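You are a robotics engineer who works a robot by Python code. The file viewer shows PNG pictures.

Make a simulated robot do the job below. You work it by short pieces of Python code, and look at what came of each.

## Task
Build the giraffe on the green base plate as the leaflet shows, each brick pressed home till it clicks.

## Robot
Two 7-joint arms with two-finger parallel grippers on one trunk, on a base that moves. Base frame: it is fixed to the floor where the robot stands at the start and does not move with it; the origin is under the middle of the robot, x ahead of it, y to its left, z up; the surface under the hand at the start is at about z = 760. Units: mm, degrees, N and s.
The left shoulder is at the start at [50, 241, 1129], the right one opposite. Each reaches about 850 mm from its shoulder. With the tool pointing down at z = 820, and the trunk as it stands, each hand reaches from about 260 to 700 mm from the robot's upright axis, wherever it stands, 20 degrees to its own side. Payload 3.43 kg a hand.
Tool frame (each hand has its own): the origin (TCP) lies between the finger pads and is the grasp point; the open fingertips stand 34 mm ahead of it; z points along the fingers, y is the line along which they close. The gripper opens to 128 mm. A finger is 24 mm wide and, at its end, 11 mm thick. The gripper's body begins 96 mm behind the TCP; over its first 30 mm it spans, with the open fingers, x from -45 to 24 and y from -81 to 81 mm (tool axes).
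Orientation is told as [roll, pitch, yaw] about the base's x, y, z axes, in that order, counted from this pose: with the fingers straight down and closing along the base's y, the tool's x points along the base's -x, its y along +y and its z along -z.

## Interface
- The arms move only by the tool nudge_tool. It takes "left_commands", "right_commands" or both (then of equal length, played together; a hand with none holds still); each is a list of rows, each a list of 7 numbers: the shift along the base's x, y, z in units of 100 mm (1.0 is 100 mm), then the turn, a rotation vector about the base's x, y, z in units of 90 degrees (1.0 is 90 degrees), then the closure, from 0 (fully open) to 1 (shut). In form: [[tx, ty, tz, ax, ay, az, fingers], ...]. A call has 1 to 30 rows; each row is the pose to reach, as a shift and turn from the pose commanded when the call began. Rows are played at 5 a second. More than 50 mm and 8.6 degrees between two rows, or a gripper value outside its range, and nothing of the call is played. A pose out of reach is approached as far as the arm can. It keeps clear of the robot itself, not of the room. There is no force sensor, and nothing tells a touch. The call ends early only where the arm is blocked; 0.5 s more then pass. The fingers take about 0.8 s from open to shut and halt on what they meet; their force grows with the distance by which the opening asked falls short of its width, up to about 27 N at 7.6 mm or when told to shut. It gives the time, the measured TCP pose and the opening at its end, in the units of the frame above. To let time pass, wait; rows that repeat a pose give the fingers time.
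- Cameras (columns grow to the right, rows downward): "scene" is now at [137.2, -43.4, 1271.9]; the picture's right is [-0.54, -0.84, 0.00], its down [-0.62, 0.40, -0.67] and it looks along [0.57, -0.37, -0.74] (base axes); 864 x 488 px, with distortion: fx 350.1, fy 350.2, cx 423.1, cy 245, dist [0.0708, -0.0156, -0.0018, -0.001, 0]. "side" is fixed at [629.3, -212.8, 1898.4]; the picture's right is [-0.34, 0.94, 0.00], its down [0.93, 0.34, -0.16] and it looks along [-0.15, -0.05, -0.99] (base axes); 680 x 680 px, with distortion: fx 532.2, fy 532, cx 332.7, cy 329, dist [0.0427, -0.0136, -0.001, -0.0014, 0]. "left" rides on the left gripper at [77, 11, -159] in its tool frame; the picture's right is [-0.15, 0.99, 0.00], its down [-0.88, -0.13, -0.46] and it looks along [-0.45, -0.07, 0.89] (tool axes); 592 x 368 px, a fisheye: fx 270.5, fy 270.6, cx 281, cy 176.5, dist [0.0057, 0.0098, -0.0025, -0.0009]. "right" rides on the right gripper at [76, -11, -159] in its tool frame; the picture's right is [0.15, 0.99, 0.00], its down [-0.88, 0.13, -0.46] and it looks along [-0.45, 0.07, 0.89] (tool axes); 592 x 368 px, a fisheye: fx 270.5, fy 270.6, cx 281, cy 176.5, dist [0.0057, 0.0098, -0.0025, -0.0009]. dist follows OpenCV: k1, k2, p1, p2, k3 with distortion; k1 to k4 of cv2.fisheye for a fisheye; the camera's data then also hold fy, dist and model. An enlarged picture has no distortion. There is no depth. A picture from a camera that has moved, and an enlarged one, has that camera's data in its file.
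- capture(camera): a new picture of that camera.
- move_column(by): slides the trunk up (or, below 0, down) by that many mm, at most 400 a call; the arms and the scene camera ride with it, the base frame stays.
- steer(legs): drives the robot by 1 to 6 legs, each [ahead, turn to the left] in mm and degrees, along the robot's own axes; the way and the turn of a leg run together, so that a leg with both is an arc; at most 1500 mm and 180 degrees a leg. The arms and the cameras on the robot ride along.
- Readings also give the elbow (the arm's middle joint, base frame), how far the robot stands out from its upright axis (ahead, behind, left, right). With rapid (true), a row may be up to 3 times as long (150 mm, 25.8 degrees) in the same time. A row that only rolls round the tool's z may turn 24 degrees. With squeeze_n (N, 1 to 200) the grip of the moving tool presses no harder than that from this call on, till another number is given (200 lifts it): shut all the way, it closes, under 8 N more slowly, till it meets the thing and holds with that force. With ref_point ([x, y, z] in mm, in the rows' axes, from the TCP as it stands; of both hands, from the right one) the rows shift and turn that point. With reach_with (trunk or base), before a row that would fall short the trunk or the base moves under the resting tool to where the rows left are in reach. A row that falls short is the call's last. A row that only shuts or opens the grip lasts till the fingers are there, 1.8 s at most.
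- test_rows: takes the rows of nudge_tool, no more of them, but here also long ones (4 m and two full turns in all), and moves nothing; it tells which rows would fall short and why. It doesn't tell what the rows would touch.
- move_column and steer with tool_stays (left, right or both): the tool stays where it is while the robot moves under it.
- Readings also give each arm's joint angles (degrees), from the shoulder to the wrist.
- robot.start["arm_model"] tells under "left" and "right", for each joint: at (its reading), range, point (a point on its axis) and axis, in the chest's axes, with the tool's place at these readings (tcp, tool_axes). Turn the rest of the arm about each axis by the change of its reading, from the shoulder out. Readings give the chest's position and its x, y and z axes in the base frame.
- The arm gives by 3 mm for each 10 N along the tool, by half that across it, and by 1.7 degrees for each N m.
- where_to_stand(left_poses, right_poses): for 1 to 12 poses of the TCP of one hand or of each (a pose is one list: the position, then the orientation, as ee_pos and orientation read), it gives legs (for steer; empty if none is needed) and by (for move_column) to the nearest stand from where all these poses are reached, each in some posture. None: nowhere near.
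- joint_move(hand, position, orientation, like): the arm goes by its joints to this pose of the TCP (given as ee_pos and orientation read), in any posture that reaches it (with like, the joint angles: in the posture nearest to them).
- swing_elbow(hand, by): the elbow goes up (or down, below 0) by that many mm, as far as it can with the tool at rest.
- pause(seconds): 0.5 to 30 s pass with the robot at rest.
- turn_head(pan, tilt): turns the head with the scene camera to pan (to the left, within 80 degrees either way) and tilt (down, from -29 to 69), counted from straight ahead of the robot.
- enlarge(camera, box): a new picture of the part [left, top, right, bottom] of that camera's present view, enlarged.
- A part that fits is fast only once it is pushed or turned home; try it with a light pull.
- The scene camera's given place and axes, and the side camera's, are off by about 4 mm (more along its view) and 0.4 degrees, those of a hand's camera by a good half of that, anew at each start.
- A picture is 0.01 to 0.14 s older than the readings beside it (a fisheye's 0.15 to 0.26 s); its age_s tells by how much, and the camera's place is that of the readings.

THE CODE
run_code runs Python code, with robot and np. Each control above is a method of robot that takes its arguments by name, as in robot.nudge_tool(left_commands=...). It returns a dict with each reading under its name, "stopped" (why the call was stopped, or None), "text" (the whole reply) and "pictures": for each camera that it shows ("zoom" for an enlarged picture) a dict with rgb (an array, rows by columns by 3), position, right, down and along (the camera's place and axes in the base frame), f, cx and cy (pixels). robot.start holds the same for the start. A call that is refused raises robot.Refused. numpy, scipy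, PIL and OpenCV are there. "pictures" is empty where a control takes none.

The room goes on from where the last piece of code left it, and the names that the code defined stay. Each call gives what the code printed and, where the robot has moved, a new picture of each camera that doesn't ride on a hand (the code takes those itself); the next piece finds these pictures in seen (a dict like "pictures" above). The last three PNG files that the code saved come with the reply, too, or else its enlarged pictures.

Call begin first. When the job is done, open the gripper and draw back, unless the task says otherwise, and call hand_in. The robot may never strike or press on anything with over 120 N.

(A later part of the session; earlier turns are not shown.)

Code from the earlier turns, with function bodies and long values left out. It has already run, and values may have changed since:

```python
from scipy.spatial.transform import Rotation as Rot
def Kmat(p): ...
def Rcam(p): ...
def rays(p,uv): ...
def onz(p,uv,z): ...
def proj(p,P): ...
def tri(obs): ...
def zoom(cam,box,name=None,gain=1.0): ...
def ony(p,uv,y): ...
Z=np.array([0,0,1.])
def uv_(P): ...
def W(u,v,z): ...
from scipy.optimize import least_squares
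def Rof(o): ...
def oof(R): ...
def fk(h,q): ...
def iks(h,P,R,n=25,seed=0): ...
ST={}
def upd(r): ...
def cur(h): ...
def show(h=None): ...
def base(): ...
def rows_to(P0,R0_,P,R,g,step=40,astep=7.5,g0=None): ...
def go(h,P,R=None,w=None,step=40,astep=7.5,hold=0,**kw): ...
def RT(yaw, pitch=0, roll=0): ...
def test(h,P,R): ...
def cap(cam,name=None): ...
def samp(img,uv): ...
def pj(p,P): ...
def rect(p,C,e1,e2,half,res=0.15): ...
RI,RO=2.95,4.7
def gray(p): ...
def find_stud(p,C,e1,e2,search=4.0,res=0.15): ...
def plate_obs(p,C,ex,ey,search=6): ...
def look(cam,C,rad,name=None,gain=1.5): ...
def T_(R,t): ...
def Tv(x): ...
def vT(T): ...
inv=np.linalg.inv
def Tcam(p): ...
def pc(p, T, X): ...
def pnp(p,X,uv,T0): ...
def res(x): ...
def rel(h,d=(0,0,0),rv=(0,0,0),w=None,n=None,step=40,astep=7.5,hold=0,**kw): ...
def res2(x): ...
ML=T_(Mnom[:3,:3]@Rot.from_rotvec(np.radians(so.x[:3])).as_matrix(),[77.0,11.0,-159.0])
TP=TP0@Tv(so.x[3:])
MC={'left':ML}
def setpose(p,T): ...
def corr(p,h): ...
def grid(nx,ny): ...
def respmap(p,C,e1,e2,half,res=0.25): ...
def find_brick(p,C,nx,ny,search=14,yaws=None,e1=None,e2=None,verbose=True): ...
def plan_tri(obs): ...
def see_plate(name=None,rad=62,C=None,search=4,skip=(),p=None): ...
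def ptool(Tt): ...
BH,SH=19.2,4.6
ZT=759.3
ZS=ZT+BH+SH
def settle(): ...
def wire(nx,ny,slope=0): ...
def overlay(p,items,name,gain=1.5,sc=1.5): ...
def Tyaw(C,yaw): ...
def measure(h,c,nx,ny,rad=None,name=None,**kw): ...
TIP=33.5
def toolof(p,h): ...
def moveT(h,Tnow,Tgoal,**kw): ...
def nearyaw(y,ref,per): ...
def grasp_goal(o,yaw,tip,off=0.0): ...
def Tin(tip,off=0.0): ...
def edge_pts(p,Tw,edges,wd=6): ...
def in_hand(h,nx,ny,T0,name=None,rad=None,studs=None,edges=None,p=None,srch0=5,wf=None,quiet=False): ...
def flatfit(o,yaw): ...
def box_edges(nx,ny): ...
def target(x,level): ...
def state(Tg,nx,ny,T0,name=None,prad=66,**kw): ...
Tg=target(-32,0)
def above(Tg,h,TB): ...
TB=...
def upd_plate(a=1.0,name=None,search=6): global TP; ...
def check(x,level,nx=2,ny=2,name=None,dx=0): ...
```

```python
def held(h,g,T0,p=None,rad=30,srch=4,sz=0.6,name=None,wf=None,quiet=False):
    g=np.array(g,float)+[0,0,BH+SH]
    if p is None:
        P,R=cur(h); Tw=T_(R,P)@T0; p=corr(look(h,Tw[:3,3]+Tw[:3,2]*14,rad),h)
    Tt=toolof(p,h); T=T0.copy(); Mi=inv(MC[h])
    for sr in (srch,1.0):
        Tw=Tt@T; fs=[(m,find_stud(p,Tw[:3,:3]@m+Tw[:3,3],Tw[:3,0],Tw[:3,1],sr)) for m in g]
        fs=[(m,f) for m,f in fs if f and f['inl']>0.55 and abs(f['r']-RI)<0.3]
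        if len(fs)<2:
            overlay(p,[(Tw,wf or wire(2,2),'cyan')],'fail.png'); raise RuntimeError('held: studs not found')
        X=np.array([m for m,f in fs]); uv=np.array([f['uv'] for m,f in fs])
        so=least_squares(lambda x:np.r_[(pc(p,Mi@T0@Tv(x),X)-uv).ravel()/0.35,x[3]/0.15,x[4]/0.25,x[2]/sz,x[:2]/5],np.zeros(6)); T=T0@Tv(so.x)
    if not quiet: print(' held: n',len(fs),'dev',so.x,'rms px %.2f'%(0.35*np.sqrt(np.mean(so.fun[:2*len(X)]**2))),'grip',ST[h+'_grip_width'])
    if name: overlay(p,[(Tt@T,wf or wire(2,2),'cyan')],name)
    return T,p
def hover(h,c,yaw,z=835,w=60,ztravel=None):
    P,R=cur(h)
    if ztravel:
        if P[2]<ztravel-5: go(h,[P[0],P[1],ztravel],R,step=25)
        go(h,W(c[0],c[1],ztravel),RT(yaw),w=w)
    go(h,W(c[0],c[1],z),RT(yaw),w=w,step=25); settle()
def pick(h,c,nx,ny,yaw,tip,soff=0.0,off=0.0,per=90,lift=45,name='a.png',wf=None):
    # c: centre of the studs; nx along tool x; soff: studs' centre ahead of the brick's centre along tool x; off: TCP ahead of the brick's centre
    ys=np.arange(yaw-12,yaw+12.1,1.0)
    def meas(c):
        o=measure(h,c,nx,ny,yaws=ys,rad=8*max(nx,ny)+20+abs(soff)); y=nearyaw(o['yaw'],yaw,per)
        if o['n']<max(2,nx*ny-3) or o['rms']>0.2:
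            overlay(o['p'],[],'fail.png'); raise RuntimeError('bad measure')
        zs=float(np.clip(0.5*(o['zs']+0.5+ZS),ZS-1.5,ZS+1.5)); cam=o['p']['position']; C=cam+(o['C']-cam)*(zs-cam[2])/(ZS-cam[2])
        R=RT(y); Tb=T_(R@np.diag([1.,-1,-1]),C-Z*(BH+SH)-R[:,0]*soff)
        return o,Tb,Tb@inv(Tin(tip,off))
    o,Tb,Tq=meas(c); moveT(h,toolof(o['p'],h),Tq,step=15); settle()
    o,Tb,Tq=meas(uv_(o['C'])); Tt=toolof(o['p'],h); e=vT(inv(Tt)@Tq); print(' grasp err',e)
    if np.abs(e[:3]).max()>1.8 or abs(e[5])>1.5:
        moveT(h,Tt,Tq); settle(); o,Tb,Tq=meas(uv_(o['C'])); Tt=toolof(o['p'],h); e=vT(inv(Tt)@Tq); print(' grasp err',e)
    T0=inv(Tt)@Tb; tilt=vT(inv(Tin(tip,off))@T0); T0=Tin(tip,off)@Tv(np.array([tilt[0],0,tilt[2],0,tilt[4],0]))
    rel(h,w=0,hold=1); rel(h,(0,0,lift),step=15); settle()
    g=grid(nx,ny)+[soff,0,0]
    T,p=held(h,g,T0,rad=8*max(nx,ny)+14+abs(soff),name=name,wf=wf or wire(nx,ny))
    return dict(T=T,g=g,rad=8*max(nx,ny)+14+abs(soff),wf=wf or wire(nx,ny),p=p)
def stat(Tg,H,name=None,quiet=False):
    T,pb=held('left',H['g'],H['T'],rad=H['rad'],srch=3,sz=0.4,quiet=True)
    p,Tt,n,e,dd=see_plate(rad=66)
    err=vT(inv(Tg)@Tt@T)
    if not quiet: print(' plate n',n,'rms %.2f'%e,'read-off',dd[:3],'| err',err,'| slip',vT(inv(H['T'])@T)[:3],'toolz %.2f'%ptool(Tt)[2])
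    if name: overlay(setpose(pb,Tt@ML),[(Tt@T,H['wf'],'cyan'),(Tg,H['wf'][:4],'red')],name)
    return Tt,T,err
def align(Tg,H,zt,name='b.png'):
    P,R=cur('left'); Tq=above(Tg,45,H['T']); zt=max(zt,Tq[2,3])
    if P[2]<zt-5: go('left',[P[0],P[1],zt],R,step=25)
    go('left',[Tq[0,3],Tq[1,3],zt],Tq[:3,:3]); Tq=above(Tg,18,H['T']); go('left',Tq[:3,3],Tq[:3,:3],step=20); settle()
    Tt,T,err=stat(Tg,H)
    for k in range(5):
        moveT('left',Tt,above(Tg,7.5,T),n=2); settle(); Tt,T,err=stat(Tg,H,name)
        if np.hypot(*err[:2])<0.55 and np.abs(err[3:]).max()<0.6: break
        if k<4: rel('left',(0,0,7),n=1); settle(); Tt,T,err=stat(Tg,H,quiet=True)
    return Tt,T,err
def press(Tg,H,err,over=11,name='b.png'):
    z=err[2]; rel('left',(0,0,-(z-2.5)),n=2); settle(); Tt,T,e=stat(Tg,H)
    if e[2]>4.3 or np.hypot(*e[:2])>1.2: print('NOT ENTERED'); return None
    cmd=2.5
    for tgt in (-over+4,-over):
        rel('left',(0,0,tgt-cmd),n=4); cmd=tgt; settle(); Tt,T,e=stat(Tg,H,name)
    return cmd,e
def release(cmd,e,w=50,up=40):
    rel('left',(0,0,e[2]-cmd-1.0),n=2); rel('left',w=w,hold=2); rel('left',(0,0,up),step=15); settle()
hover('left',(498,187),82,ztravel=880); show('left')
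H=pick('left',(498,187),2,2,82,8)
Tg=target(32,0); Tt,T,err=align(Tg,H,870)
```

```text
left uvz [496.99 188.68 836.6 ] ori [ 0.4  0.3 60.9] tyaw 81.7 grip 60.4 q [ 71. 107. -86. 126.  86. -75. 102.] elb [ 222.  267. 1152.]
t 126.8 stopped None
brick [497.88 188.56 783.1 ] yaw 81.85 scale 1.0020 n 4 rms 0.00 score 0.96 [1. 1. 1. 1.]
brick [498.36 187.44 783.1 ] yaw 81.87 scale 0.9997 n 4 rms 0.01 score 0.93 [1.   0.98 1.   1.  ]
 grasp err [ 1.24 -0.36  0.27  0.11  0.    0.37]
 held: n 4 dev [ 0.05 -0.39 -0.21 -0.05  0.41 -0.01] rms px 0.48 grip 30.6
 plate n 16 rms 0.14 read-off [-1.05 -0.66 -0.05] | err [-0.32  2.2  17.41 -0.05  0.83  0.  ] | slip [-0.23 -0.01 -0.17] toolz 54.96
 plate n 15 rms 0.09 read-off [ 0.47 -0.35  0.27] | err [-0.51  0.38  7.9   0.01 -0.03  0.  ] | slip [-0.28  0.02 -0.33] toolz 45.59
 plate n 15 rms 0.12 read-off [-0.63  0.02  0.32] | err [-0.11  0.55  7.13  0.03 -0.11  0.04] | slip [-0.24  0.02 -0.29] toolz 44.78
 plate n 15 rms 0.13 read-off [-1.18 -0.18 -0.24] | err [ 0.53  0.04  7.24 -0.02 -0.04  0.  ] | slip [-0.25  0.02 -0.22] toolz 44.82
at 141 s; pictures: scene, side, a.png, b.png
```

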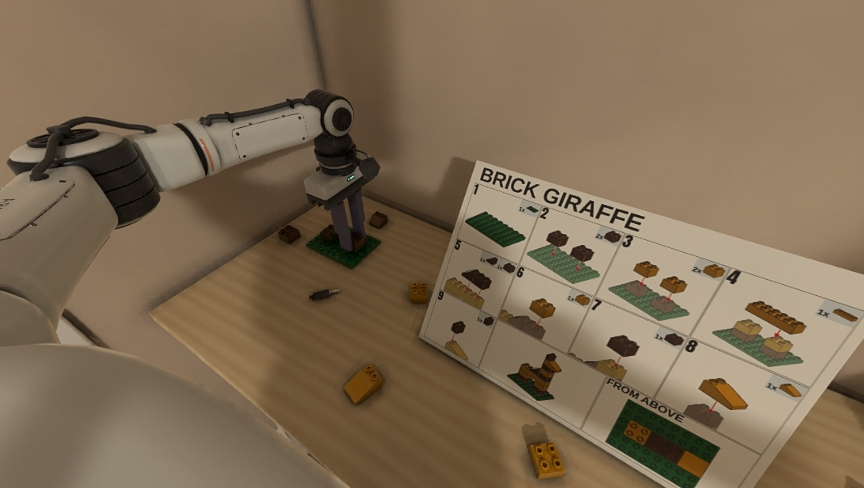

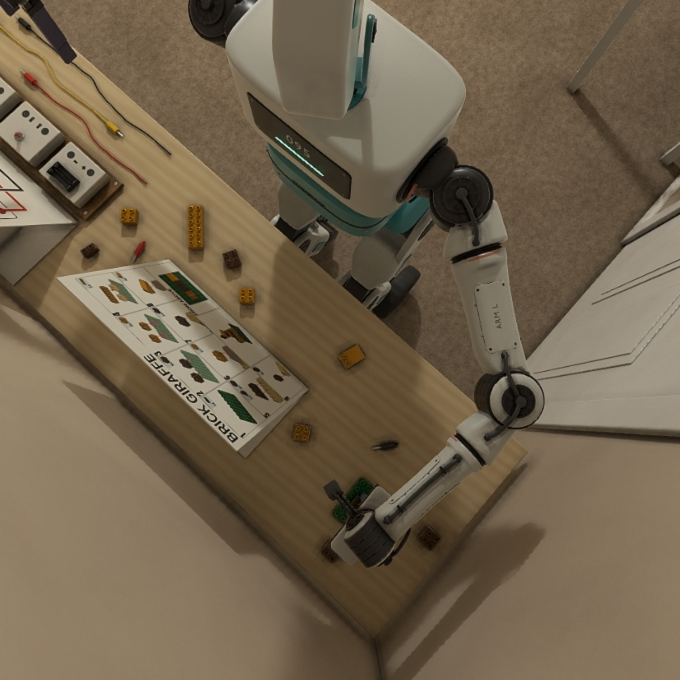

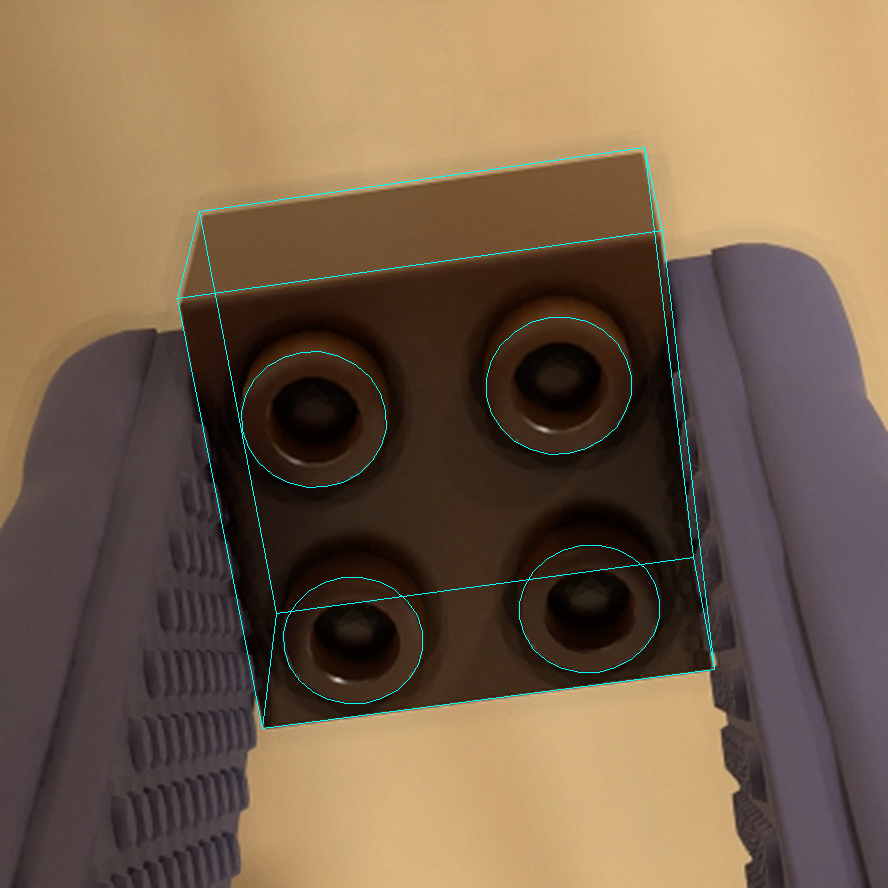

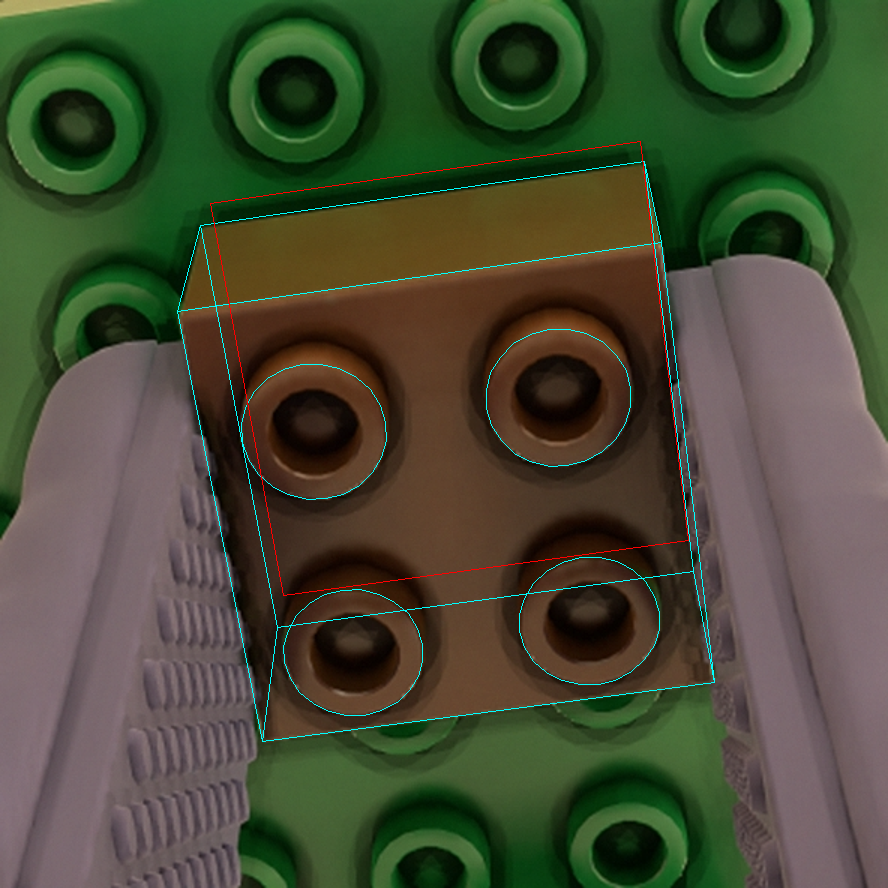

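```python
out=press(Tg,H,err)
if out and abs(out[1][2])<0.7:
    release(*out); upd_plate(); check(32,0,name='b.png')
pz=look('scene',TP[:3,3]+Z*10,70,'c.png',1.8)
```

```text
plate n 14 rms 0.12 read-off [-0.42 -1.23  1.06] | err [ 0.59  0.28  3.47  0.05 -0.04  0.04] | slip [-0.25  0.02 -0.31] toolz 41.15
 plate n 15 rms 0.12 read-off [-0.34 -1.22  1.23] | err [0.55 0.36 3.49 0.36 0.06 0.21] | slip [-0.25  0.02 -0.28] toolz 41.14
 plate n 14 rms 0.11 read-off [-0.18 -0.29 -0.29] | err [0.85 0.55 3.57 0.34 0.38 0.23] | slip [-0.13  0.05  0.19] toolz 40.74
at 146 s; pictures: scene, side, b.png, c.png
```

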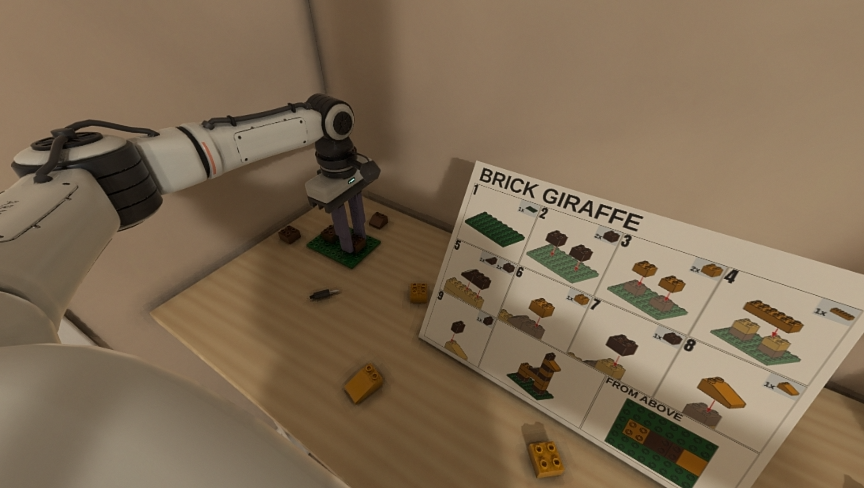

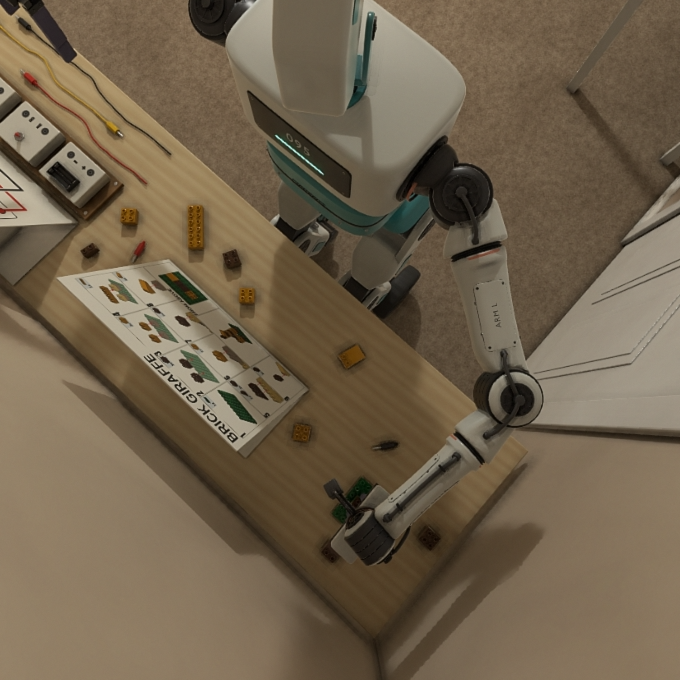

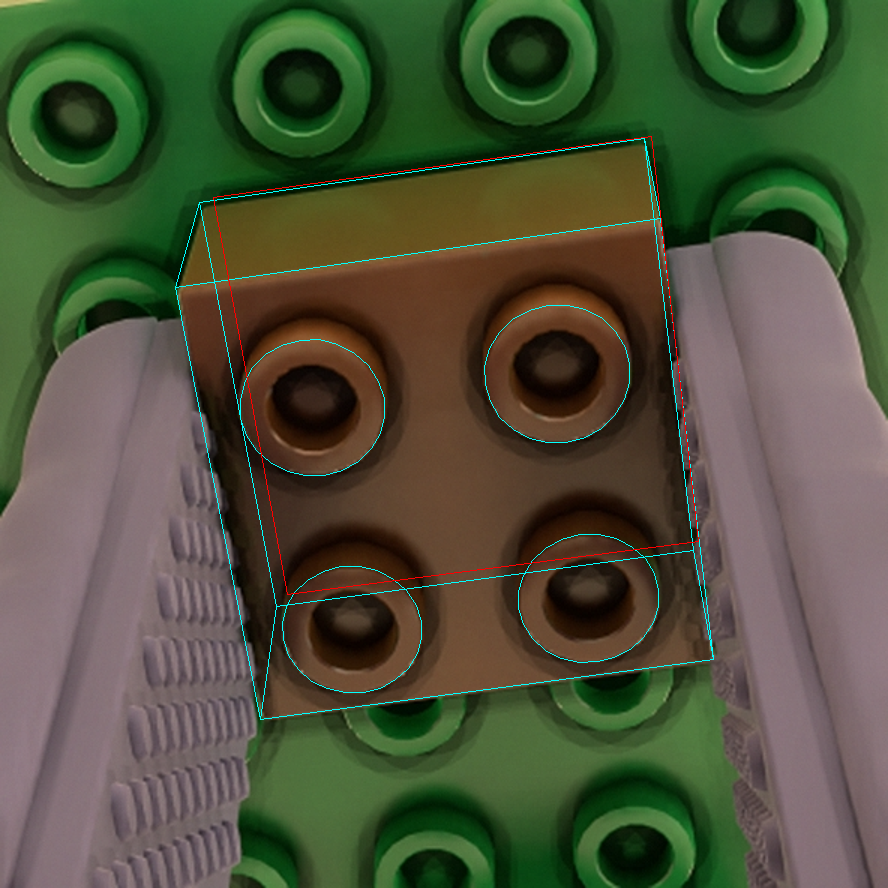

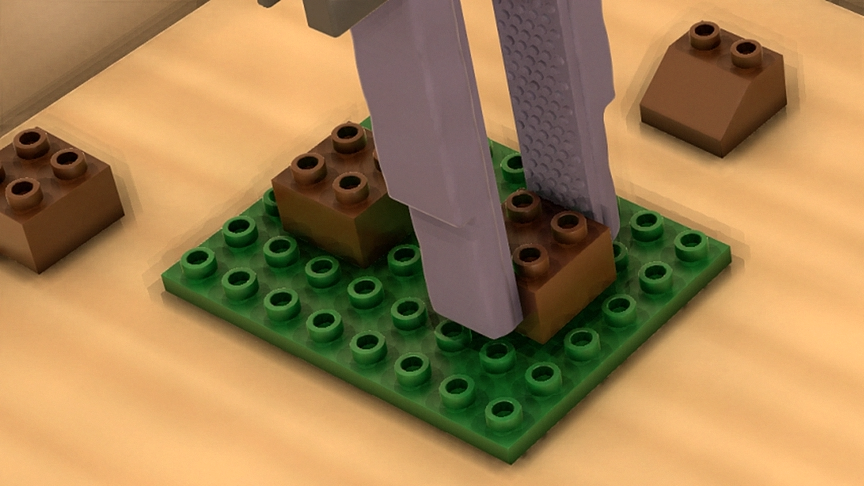

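```python
rel('left',(0,0,22),n=3); settle()
upd_plate(0.7)
Tg=target(32,0)
T,_=held('left',H['g'],H['T'],sz=1.0); H['T']=T
BIAS=np.array([-0.12,0.0,0])
def fine(Tg,H,name='b.png',tol=0.33,tries=12,hz=2.5):
    Tgb=Tg@T_(np.eye(3),BIAS)
    Tt,T,err=stat(Tgb,H)
    for k in range(tries):
        if err[2]<9:
            rel('left',(0,0,11-min(err[2],hz if k else 99)),n=1); settle(); Tt,T,err=stat(Tgb,H,quiet=True)
        moveT('left',Tt,above(Tgb,6.0,T),n=1); settle(); Tt,T,err=stat(Tgb,H,name)
        if np.hypot(*err[:2])<tol and np.abs(err[3:]).max()<0.5:
            rel('left',(0,0,hz-err[2]),n=1); settle(); Tt,T,err=stat(Tgb,H,name)
            if np.hypot(*err[:2])<tol+0.12: return True,err
        elif k<tries-1: err[2]=err[2]; rel('left',(0,0,11-err[2]),n=1); settle(); Tt,T,err=stat(Tgb,H,quiet=True)
    return False,err
ok,err=fine(Tg,H); print(ok)
```

```text
plate moved [-2.18 -1.44  0.79  0.02 -0.06  0.01] n 15 now [764.89 218.53 769.56] yaw -0.2172369492045405
 held: n 4 dev [-0.15  0.06  0.12 -0.05  0.55  0.03] rms px 0.54 grip 30.8
 plate n 15 rms 0.11 read-off [-0.64 -0.45  0.82] | err [ 1.04 -0.17 12.31  0.12  0.48  0.16] | slip [-0.2  -0.06  0.09] toolz 49.45
 plate n 15 rms 0.10 read-off [0.79 0.04 1.36] | err [ 0.01  0.04  5.34 -0.21  0.14  0.19] | slip [-0.17 -0.01 -0.07] toolz 42.64
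 plate n 15 rms 0.11 read-off [0.52 0.22 0.94] | err [-0.14  0.03  3.3  -0.27  0.18  0.12] | slip [-0.17 -0.   -0.09] toolz 40.62
True
at 149 s; pictures: scene, side, b.png
```

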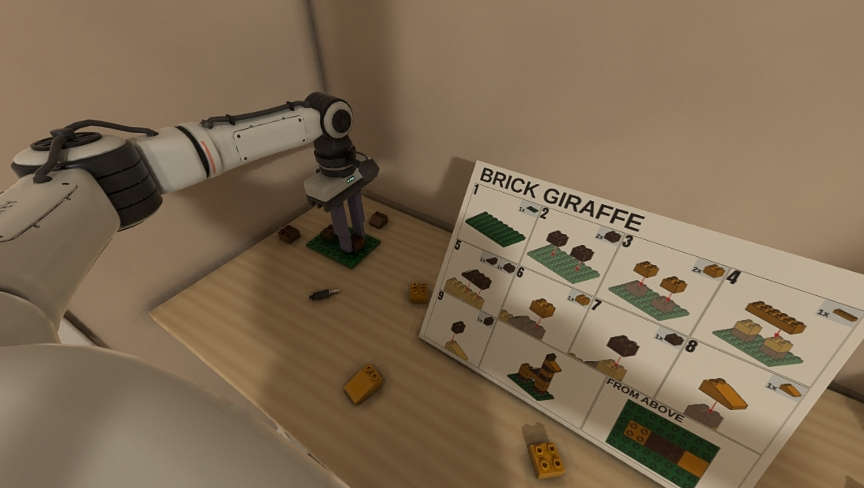

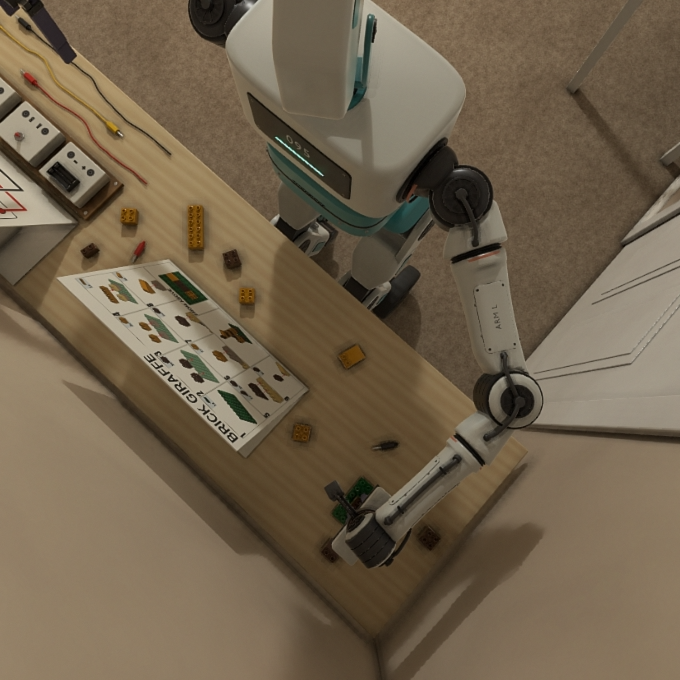

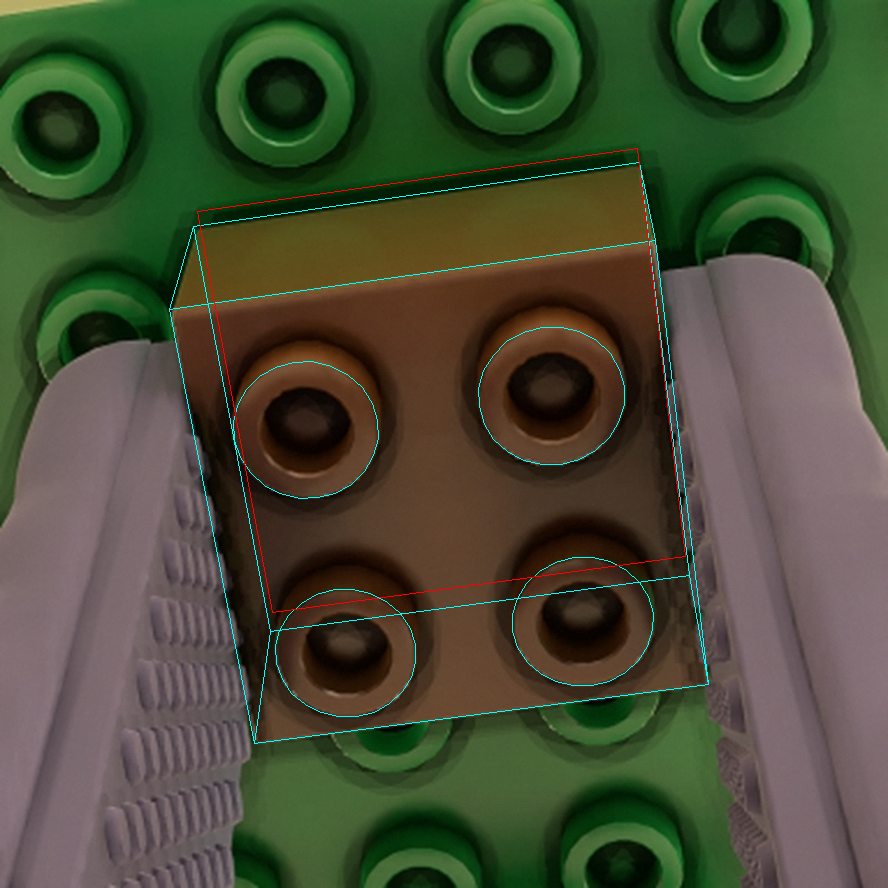

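```python
def press(Tg,H,cmd=2.5,steps=(-3,-7,-10.5),name='b.png'):
    for i,tgt in enumerate(steps):
        rel('left',(0,0,tgt-cmd),n=3); cmd=tgt; settle(); Tt,T,e=stat(Tg,H,name)
        if i>=1 and e[2]>2.9: print('NOT SINKING'); break
    return cmd,e
out=press(Tg,H)
if abs(out[1][2])<0.7:
    release(*out); upd_plate(0.7); check(32,0,name='b.png')
pz=look('scene',TP[:3,3]+Z*10,70,'c.png',1.8)
```

```text
plate n 15 rms 0.11 read-off [-0.09  1.29  0.23] | err [-0.5   0.2   2.02 -0.17  0.23  0.18] | slip [-0.21  0.02 -0.19] toolz 39.44
 plate n 14 rms 0.10 read-off [0.36 0.7  0.81] | err [-0.47  0.18 -0.67  0.22  0.02  0.05] | slip [-0.18 -0.   -0.11] toolz 36.67
 plate n 15 rms 0.31 read-off [0.35 0.79 0.81] | err [-0.48  0.19 -0.74  0.28  0.11  0.06] | slip [-0.18 -0.02 -0.1 ] toolz 36.58
at 154 s; pictures: scene, side, b.png, c.png
```

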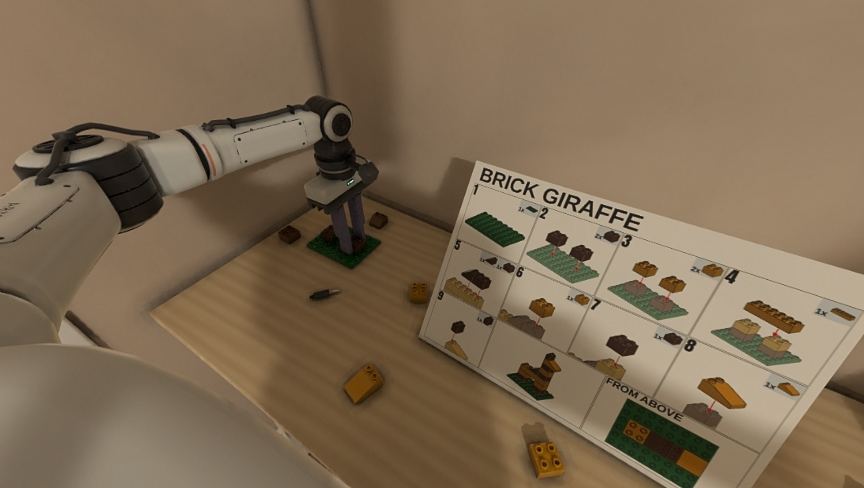

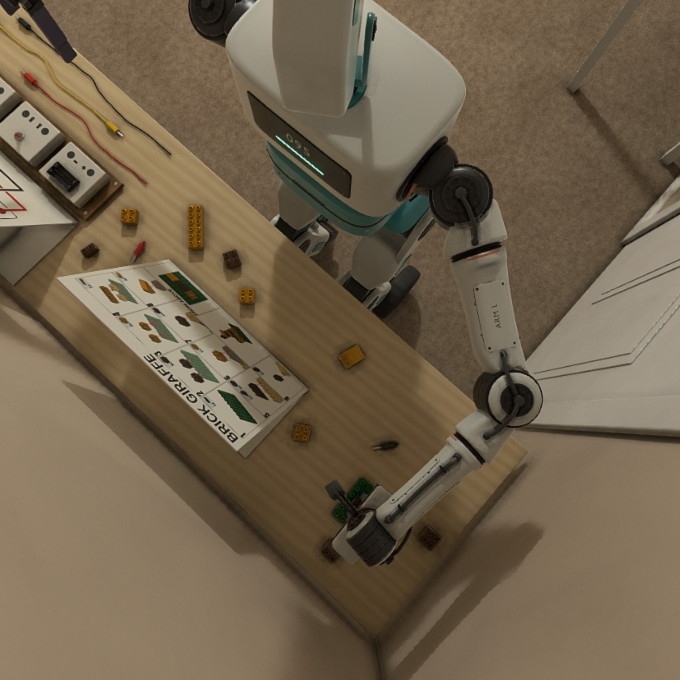

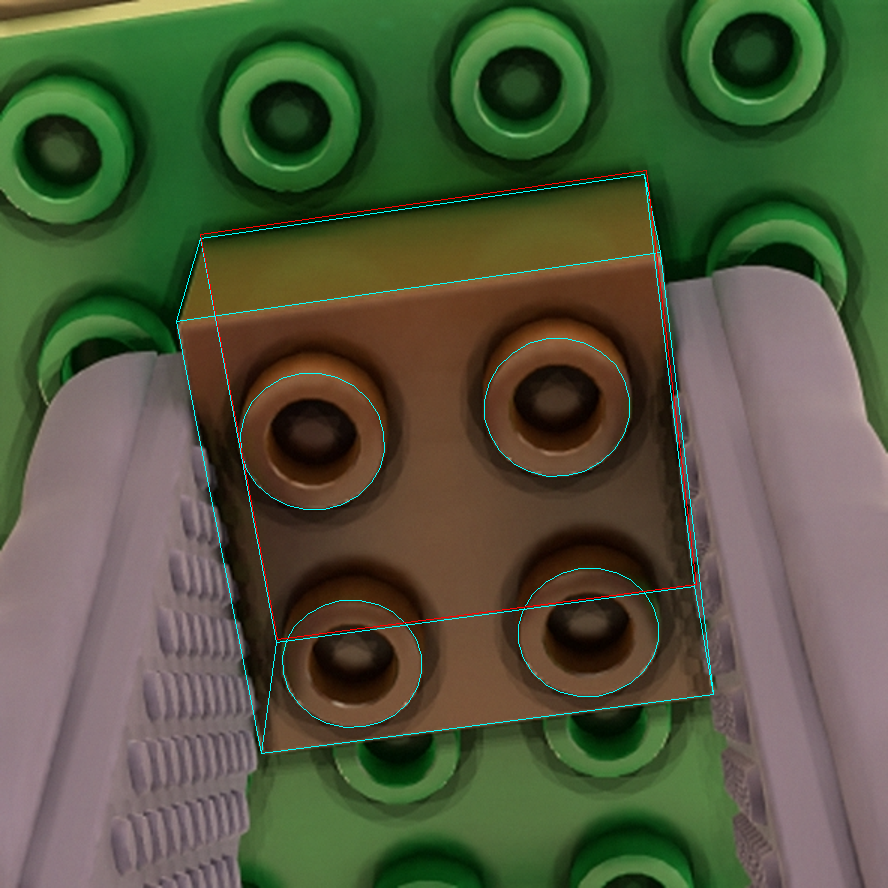

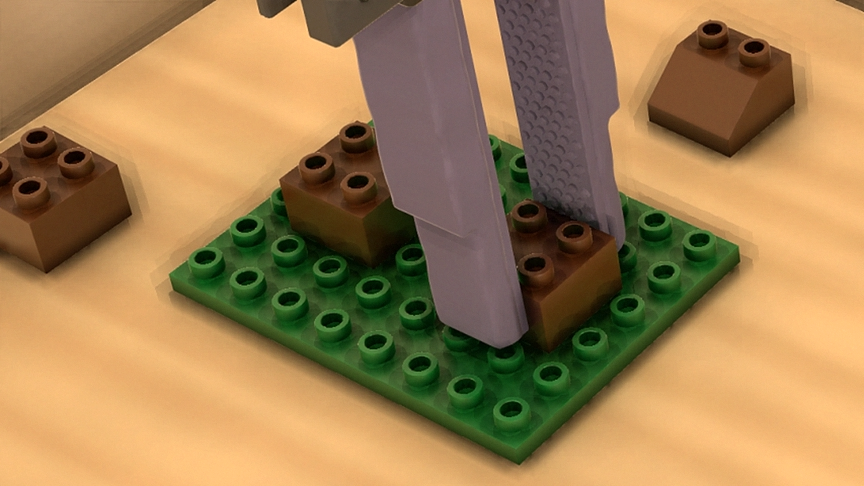

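```python
BIAS=np.array([-0.38,0.1,-0.5])
release(*out); upd_plate(0.7); check(32,0,name='b.png'); check(-32,0)
pz=look('scene',TP[:3,3]+Z*10,70,'c.png',1.8)
pz=look('scene',W(730,-20,800),110,'a.png',1.6)
```

```text
plate moved [-0.17 -0.22  0.28 -0.02 -0.14 -0.22] n 28 now [764.73 218.65 769.56] yaw -0.37419550954460234
check: offset [-0.14  0.03] yaw 0.12 scale 0.9975 n 4 dz by scale -0.54 view slope [ 0.33 -0.05]
check: offset [-0.04 -0.  ] yaw 0.04 scale 0.9982 n 4 dz by scale -0.40 view slope [ 0.62 -0.05]
at 157 s; pictures: scene, side, b.png, c.png, a.png
```

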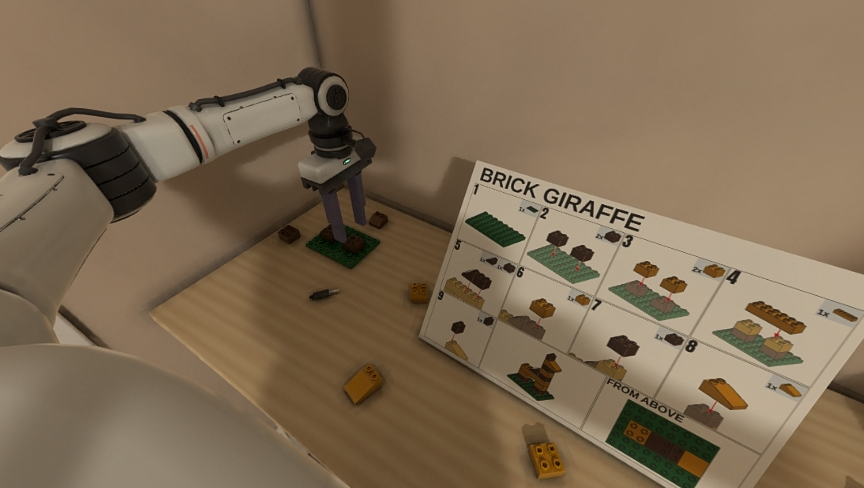

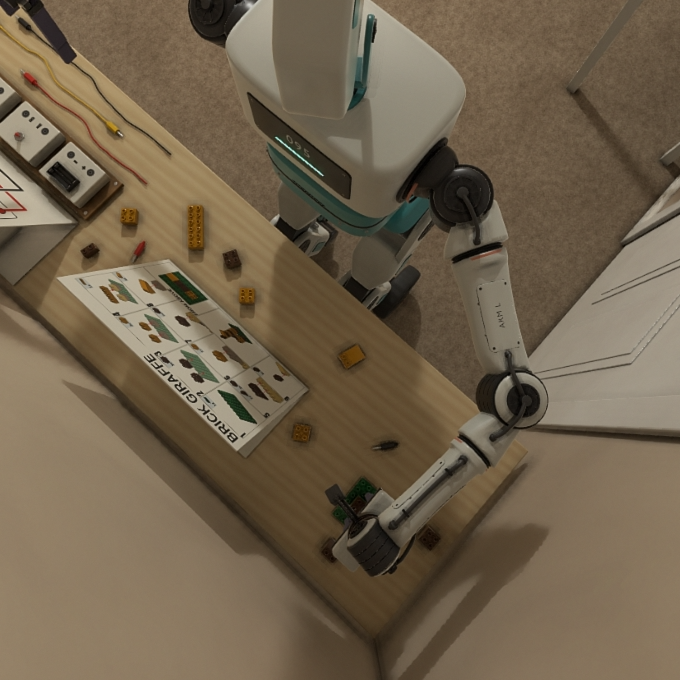

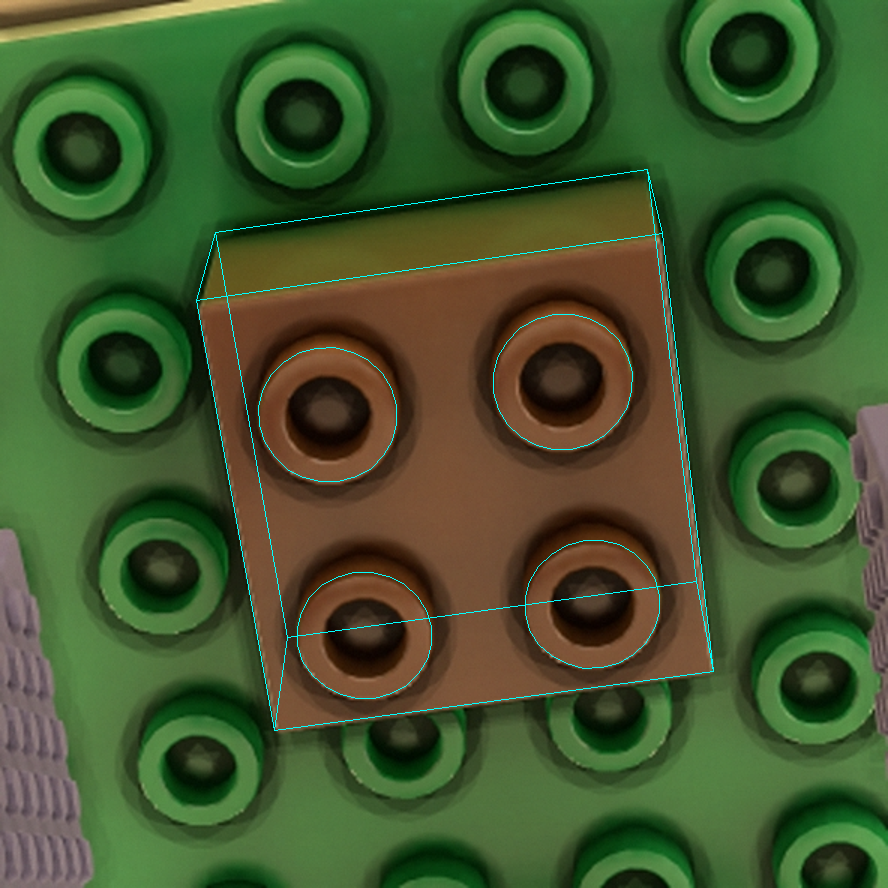

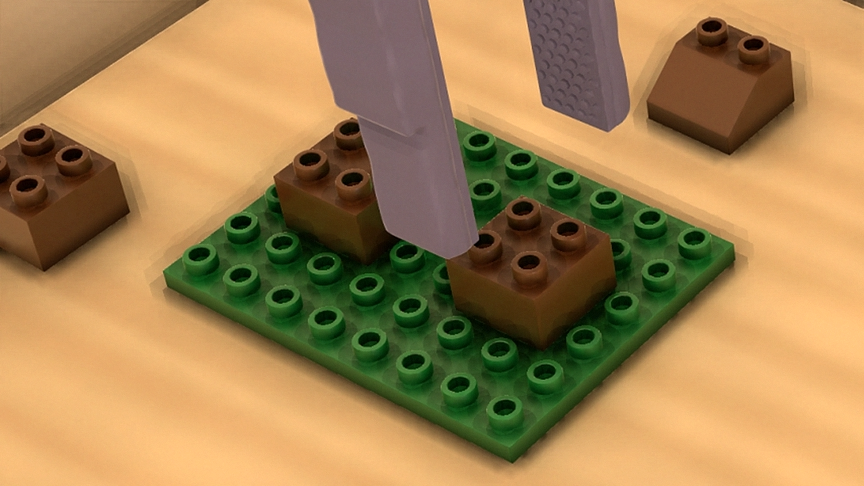

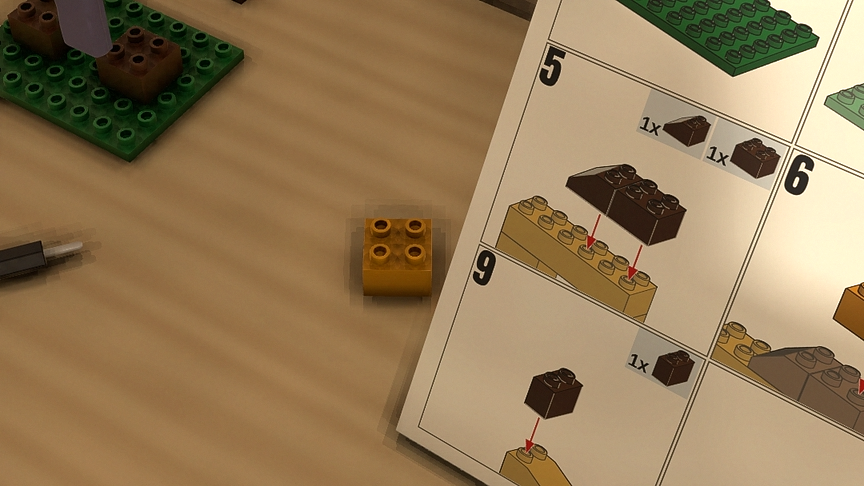

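```python
def RTt(yaw,lean): # lean>0: the hand's top leans toward its camera side (+x of the tool)
    return RT(yaw)@Rot.from_euler('y',-lean,degrees=True).as_matrix()
R=RTt(-58.6,16); print(uv_(R[:,2]),uv_(R[:,0]))
def tcp_for(c,R,tipz): return W(c[0],c[1],ZT+tipz)-R[:,2]*TIP
go('left',W(765,190,900),RT(90),w=60)
go('left',W(700,130,900),RT(10)); go('left',tcp_for((720,45),R,110),R); settle(); show('left')
o=measure('left',(729,2),2,2,name='a.png')
p,_=cap('left','b.png')
```

```text
[ 0.14 -0.24 -0.96] [-0.5   0.82 -0.28]
left uvz [714.56  51.29 900.1 ] ori [  0.4 -15.9 -79.3] tyaw -58.5 grip 60.5 q [ 75.  69. -71. 102.  93. -82. -26.] elb [ 415.  249. 1095.]
t 163.4 stopped None
brick [729.3    1.09 783.1 ] yaw 31.49 scale 0.9980 n 4 rms 0.01 score 0.97 [1. 1. 1. 1.]
at 163 s; pictures: scene, side, a.png, b.png
```

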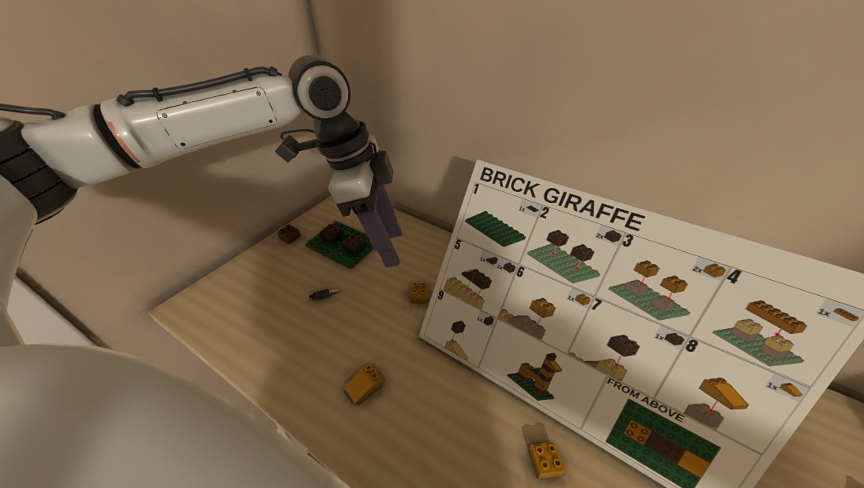

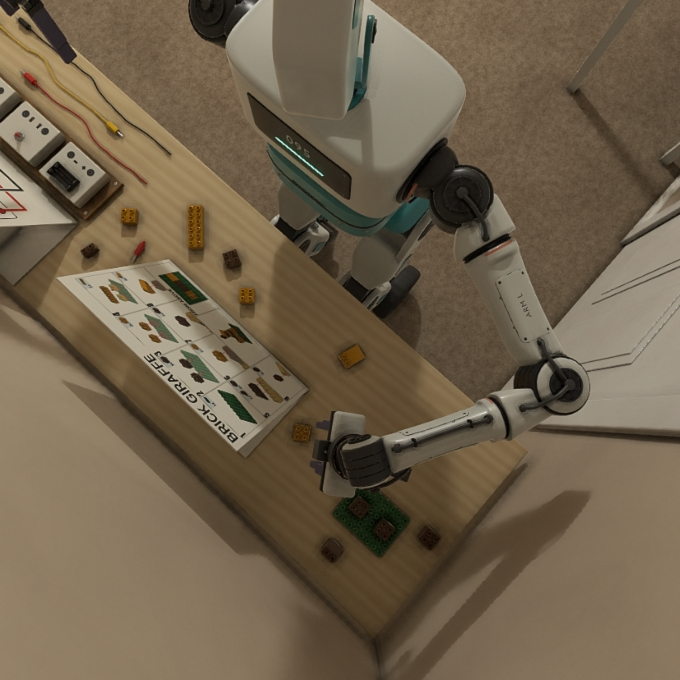

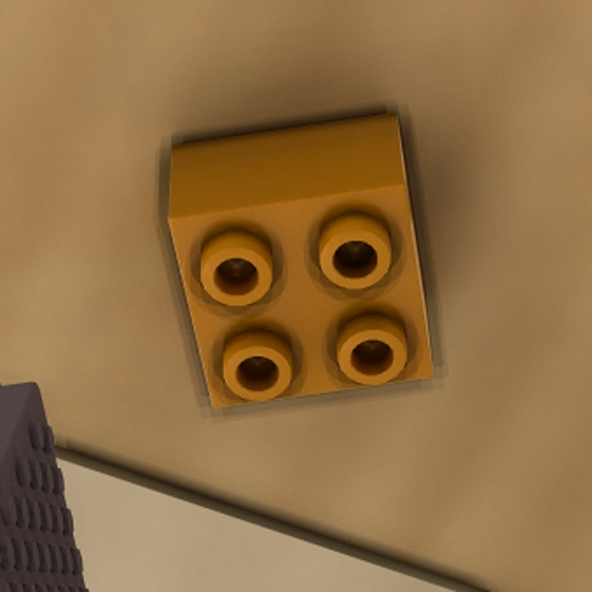

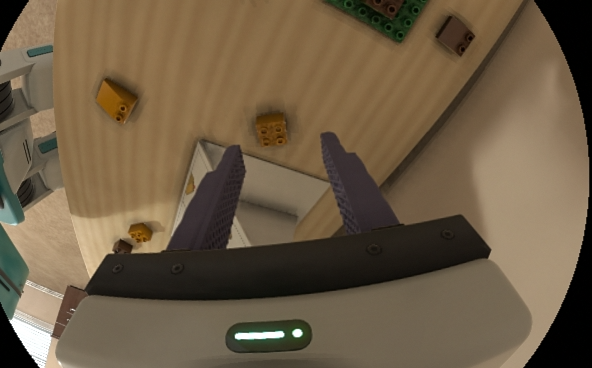

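```python
c=uv_(o['C']); R=RTt(o['yaw']-90,16); Pg=tcp_for(c,R,7)+R[:,0]*1
go('left',Pg-R[:,2]*40,R,w=52,step=20); settle()
o=measure('left',c,2,2); c=uv_(o['C']); Pg=tcp_for(c,R,7)+R[:,0]*1
moveT('left',toolof(o['p'],'left'),T_(R,Pg),step=12); settle()
pz=look('scene',W(729,0,870),150,'a.png',1.5)
rel('left',w=0,hold=1); print(ST['left_grip_width'])
rel('left',-R[:,2]*50+Z*5,step=15)
R2=RTt(0,16); go('left',tcp_for((660,70),R,65),R); go('left',tcp_for((560,90),R2,60),R2)
go('left',tcp_for((560,90),R2,15),R2,step=20); settle(); go('left',tcp_for((560,90),R2,6.5),R2,step=5); settle()
rel('left',w=56,hold=2); rel('left',(0,0,45),step=20)
hover('left',(560,90),90); o=measure('left',(560,90),2,2,name='b.png')
```

```text
brick [729.25   1.24 783.1 ] yaw 31.55 scale 1.0033 n 4 rms 0.01 score 0.93 [1. 1. 1. 1.]
30.9
brick [558.83  90.3  783.1 ] yaw 0.64 scale 0.9925 n 4 rms 0.01 score 0.86 [0.96 0.96 0.92 0.96]
at 181 s; pictures: scene, side, a.png, b.png
```

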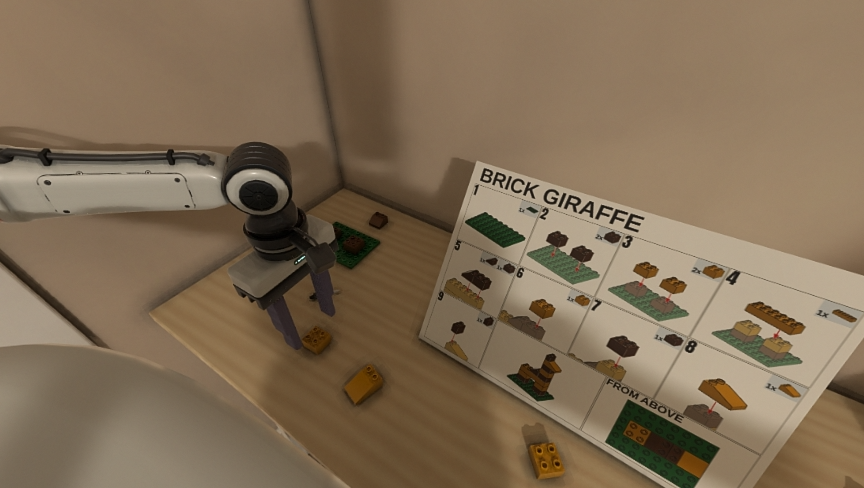

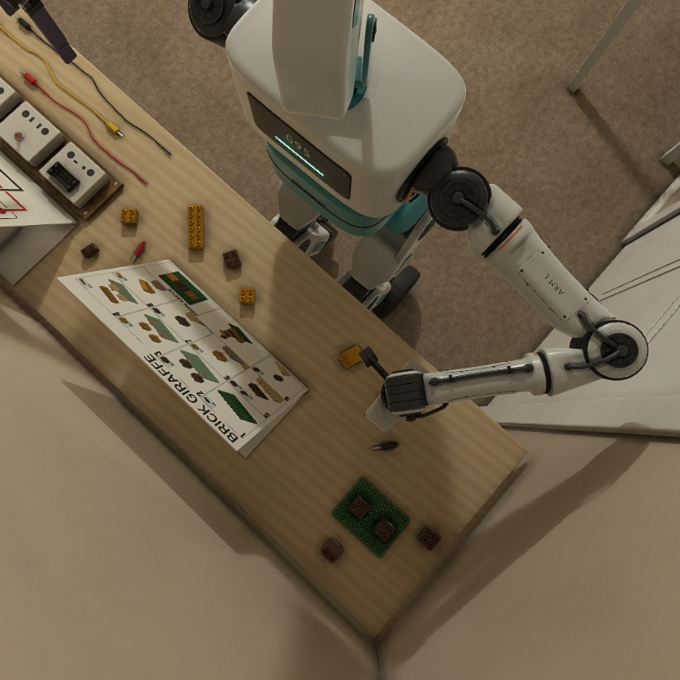

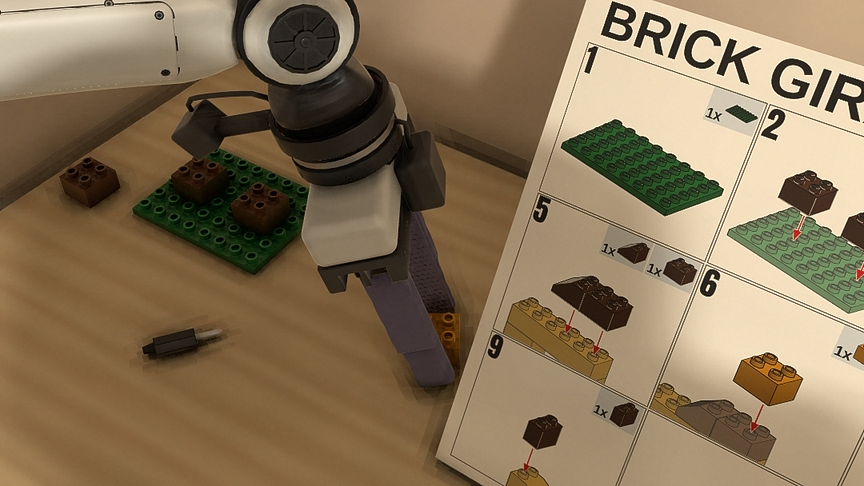

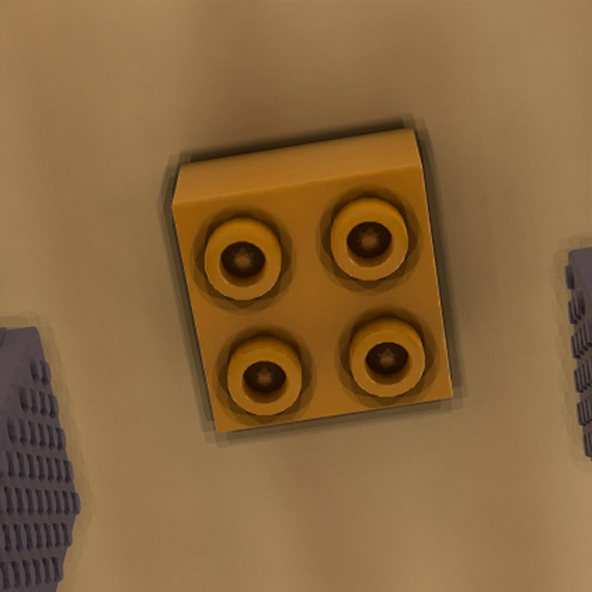

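```python
def carry(Tg,H,zt):
    P,R=cur('left'); Tq=above(Tg,40,H['T']); zt=max(zt,Tq[2,3])
    if P[2]<zt-5: go('left',[P[0],P[1],zt],R,step=25)
    go('left',[Tq[0,3],Tq[1,3],zt],Tq[:3,:3]); Tq=above(Tg,15,H['T']); go('left',Tq[:3,3],Tq[:3,:3],step=20); settle()
H=pick('left',(559,90),2,2,90.6,5)
Tg=target(-32,1); carry(Tg,H,880); ok,err=fine(Tg,H,hz=3.0); print(ok)
```

```text
brick [558.77  90.36 783.1 ] yaw 90.60 scale 0.9943 n 4 rms 0.01 score 0.87 [0.94 0.98 0.98 0.96]
brick [557.85  90.15 783.1 ] yaw 90.71 scale 1.0004 n 4 rms 0.02 score 0.80 [0.9  0.9  0.92 1.  ]
 grasp err [-0.89 -0.72  0.4  -0.11  0.19 -0.28]
 held: n 4 dev [-0.3  -0.34 -0.29 -0.    0.42 -0.04] rms px 0.42 grip 30.7
 plate n 32 rms 0.55 read-off [0.22 0.55 0.98] | err [ 0.6   0.49 14.81  0.07  0.2  -0.4 ] | slip [-0.21  0.03 -0.43] toolz 68.54
 plate n 32 rms 0.19 read-off [-0.12 -0.3  -0.07] | err [ 0.31 -1.12  7.08 -0.43 -0.05  0.13] | slip [-0.13 -0.   -0.2 ] toolz 60.58
 plate n 31 rms 0.20 read-off [-0.57  0.58  2.  ] | err [0.36 0.25 5.91 0.03 0.25 0.11] | slip [-0.19 -0.02 -0.25] toolz 59.46
 plate n 32 rms 0.50 read-off [ 0.33 -0.3   0.03] | err [ 0.41  0.31  5.67  0.34 -0.18  0.15] | slip [-0.17  0.01 -0.34] toolz 59.32
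 plate n 31 rms 0.19 read-off [ 0.98 -0.8   0.08] | err [-0.7   0.2   5.42  0.27 -0.26 -0.33] | slip [-0.18  0.   -0.31] toolz 59.03
 plate n 31 rms 0.17 read-off [-1.23 -0.8  -0.24] | err [ 0.72  0.87  7.18 -0.38  0.04  0.22] | slip [-0.15 -0.04 -0.12] toolz 60.60
 plate n 31 rms 0.19 read-off [0.05 0.91 1.57] | err [ 0.24 -0.12  6.05  0.05  0.33  0.25] | slip [-0.22 -0.05 -0.05] toolz 59.40
 plate n 32 rms 0.18 read-off [ 0.64 -0.91  0.18] | err [-0.3  -0.03  3.62  0.01  0.33  0.09] | slip [-0.23 -0.05 -0.09] toolz 57.01
True
at 202 s; pictures: scene, side, a.png, b.png
```

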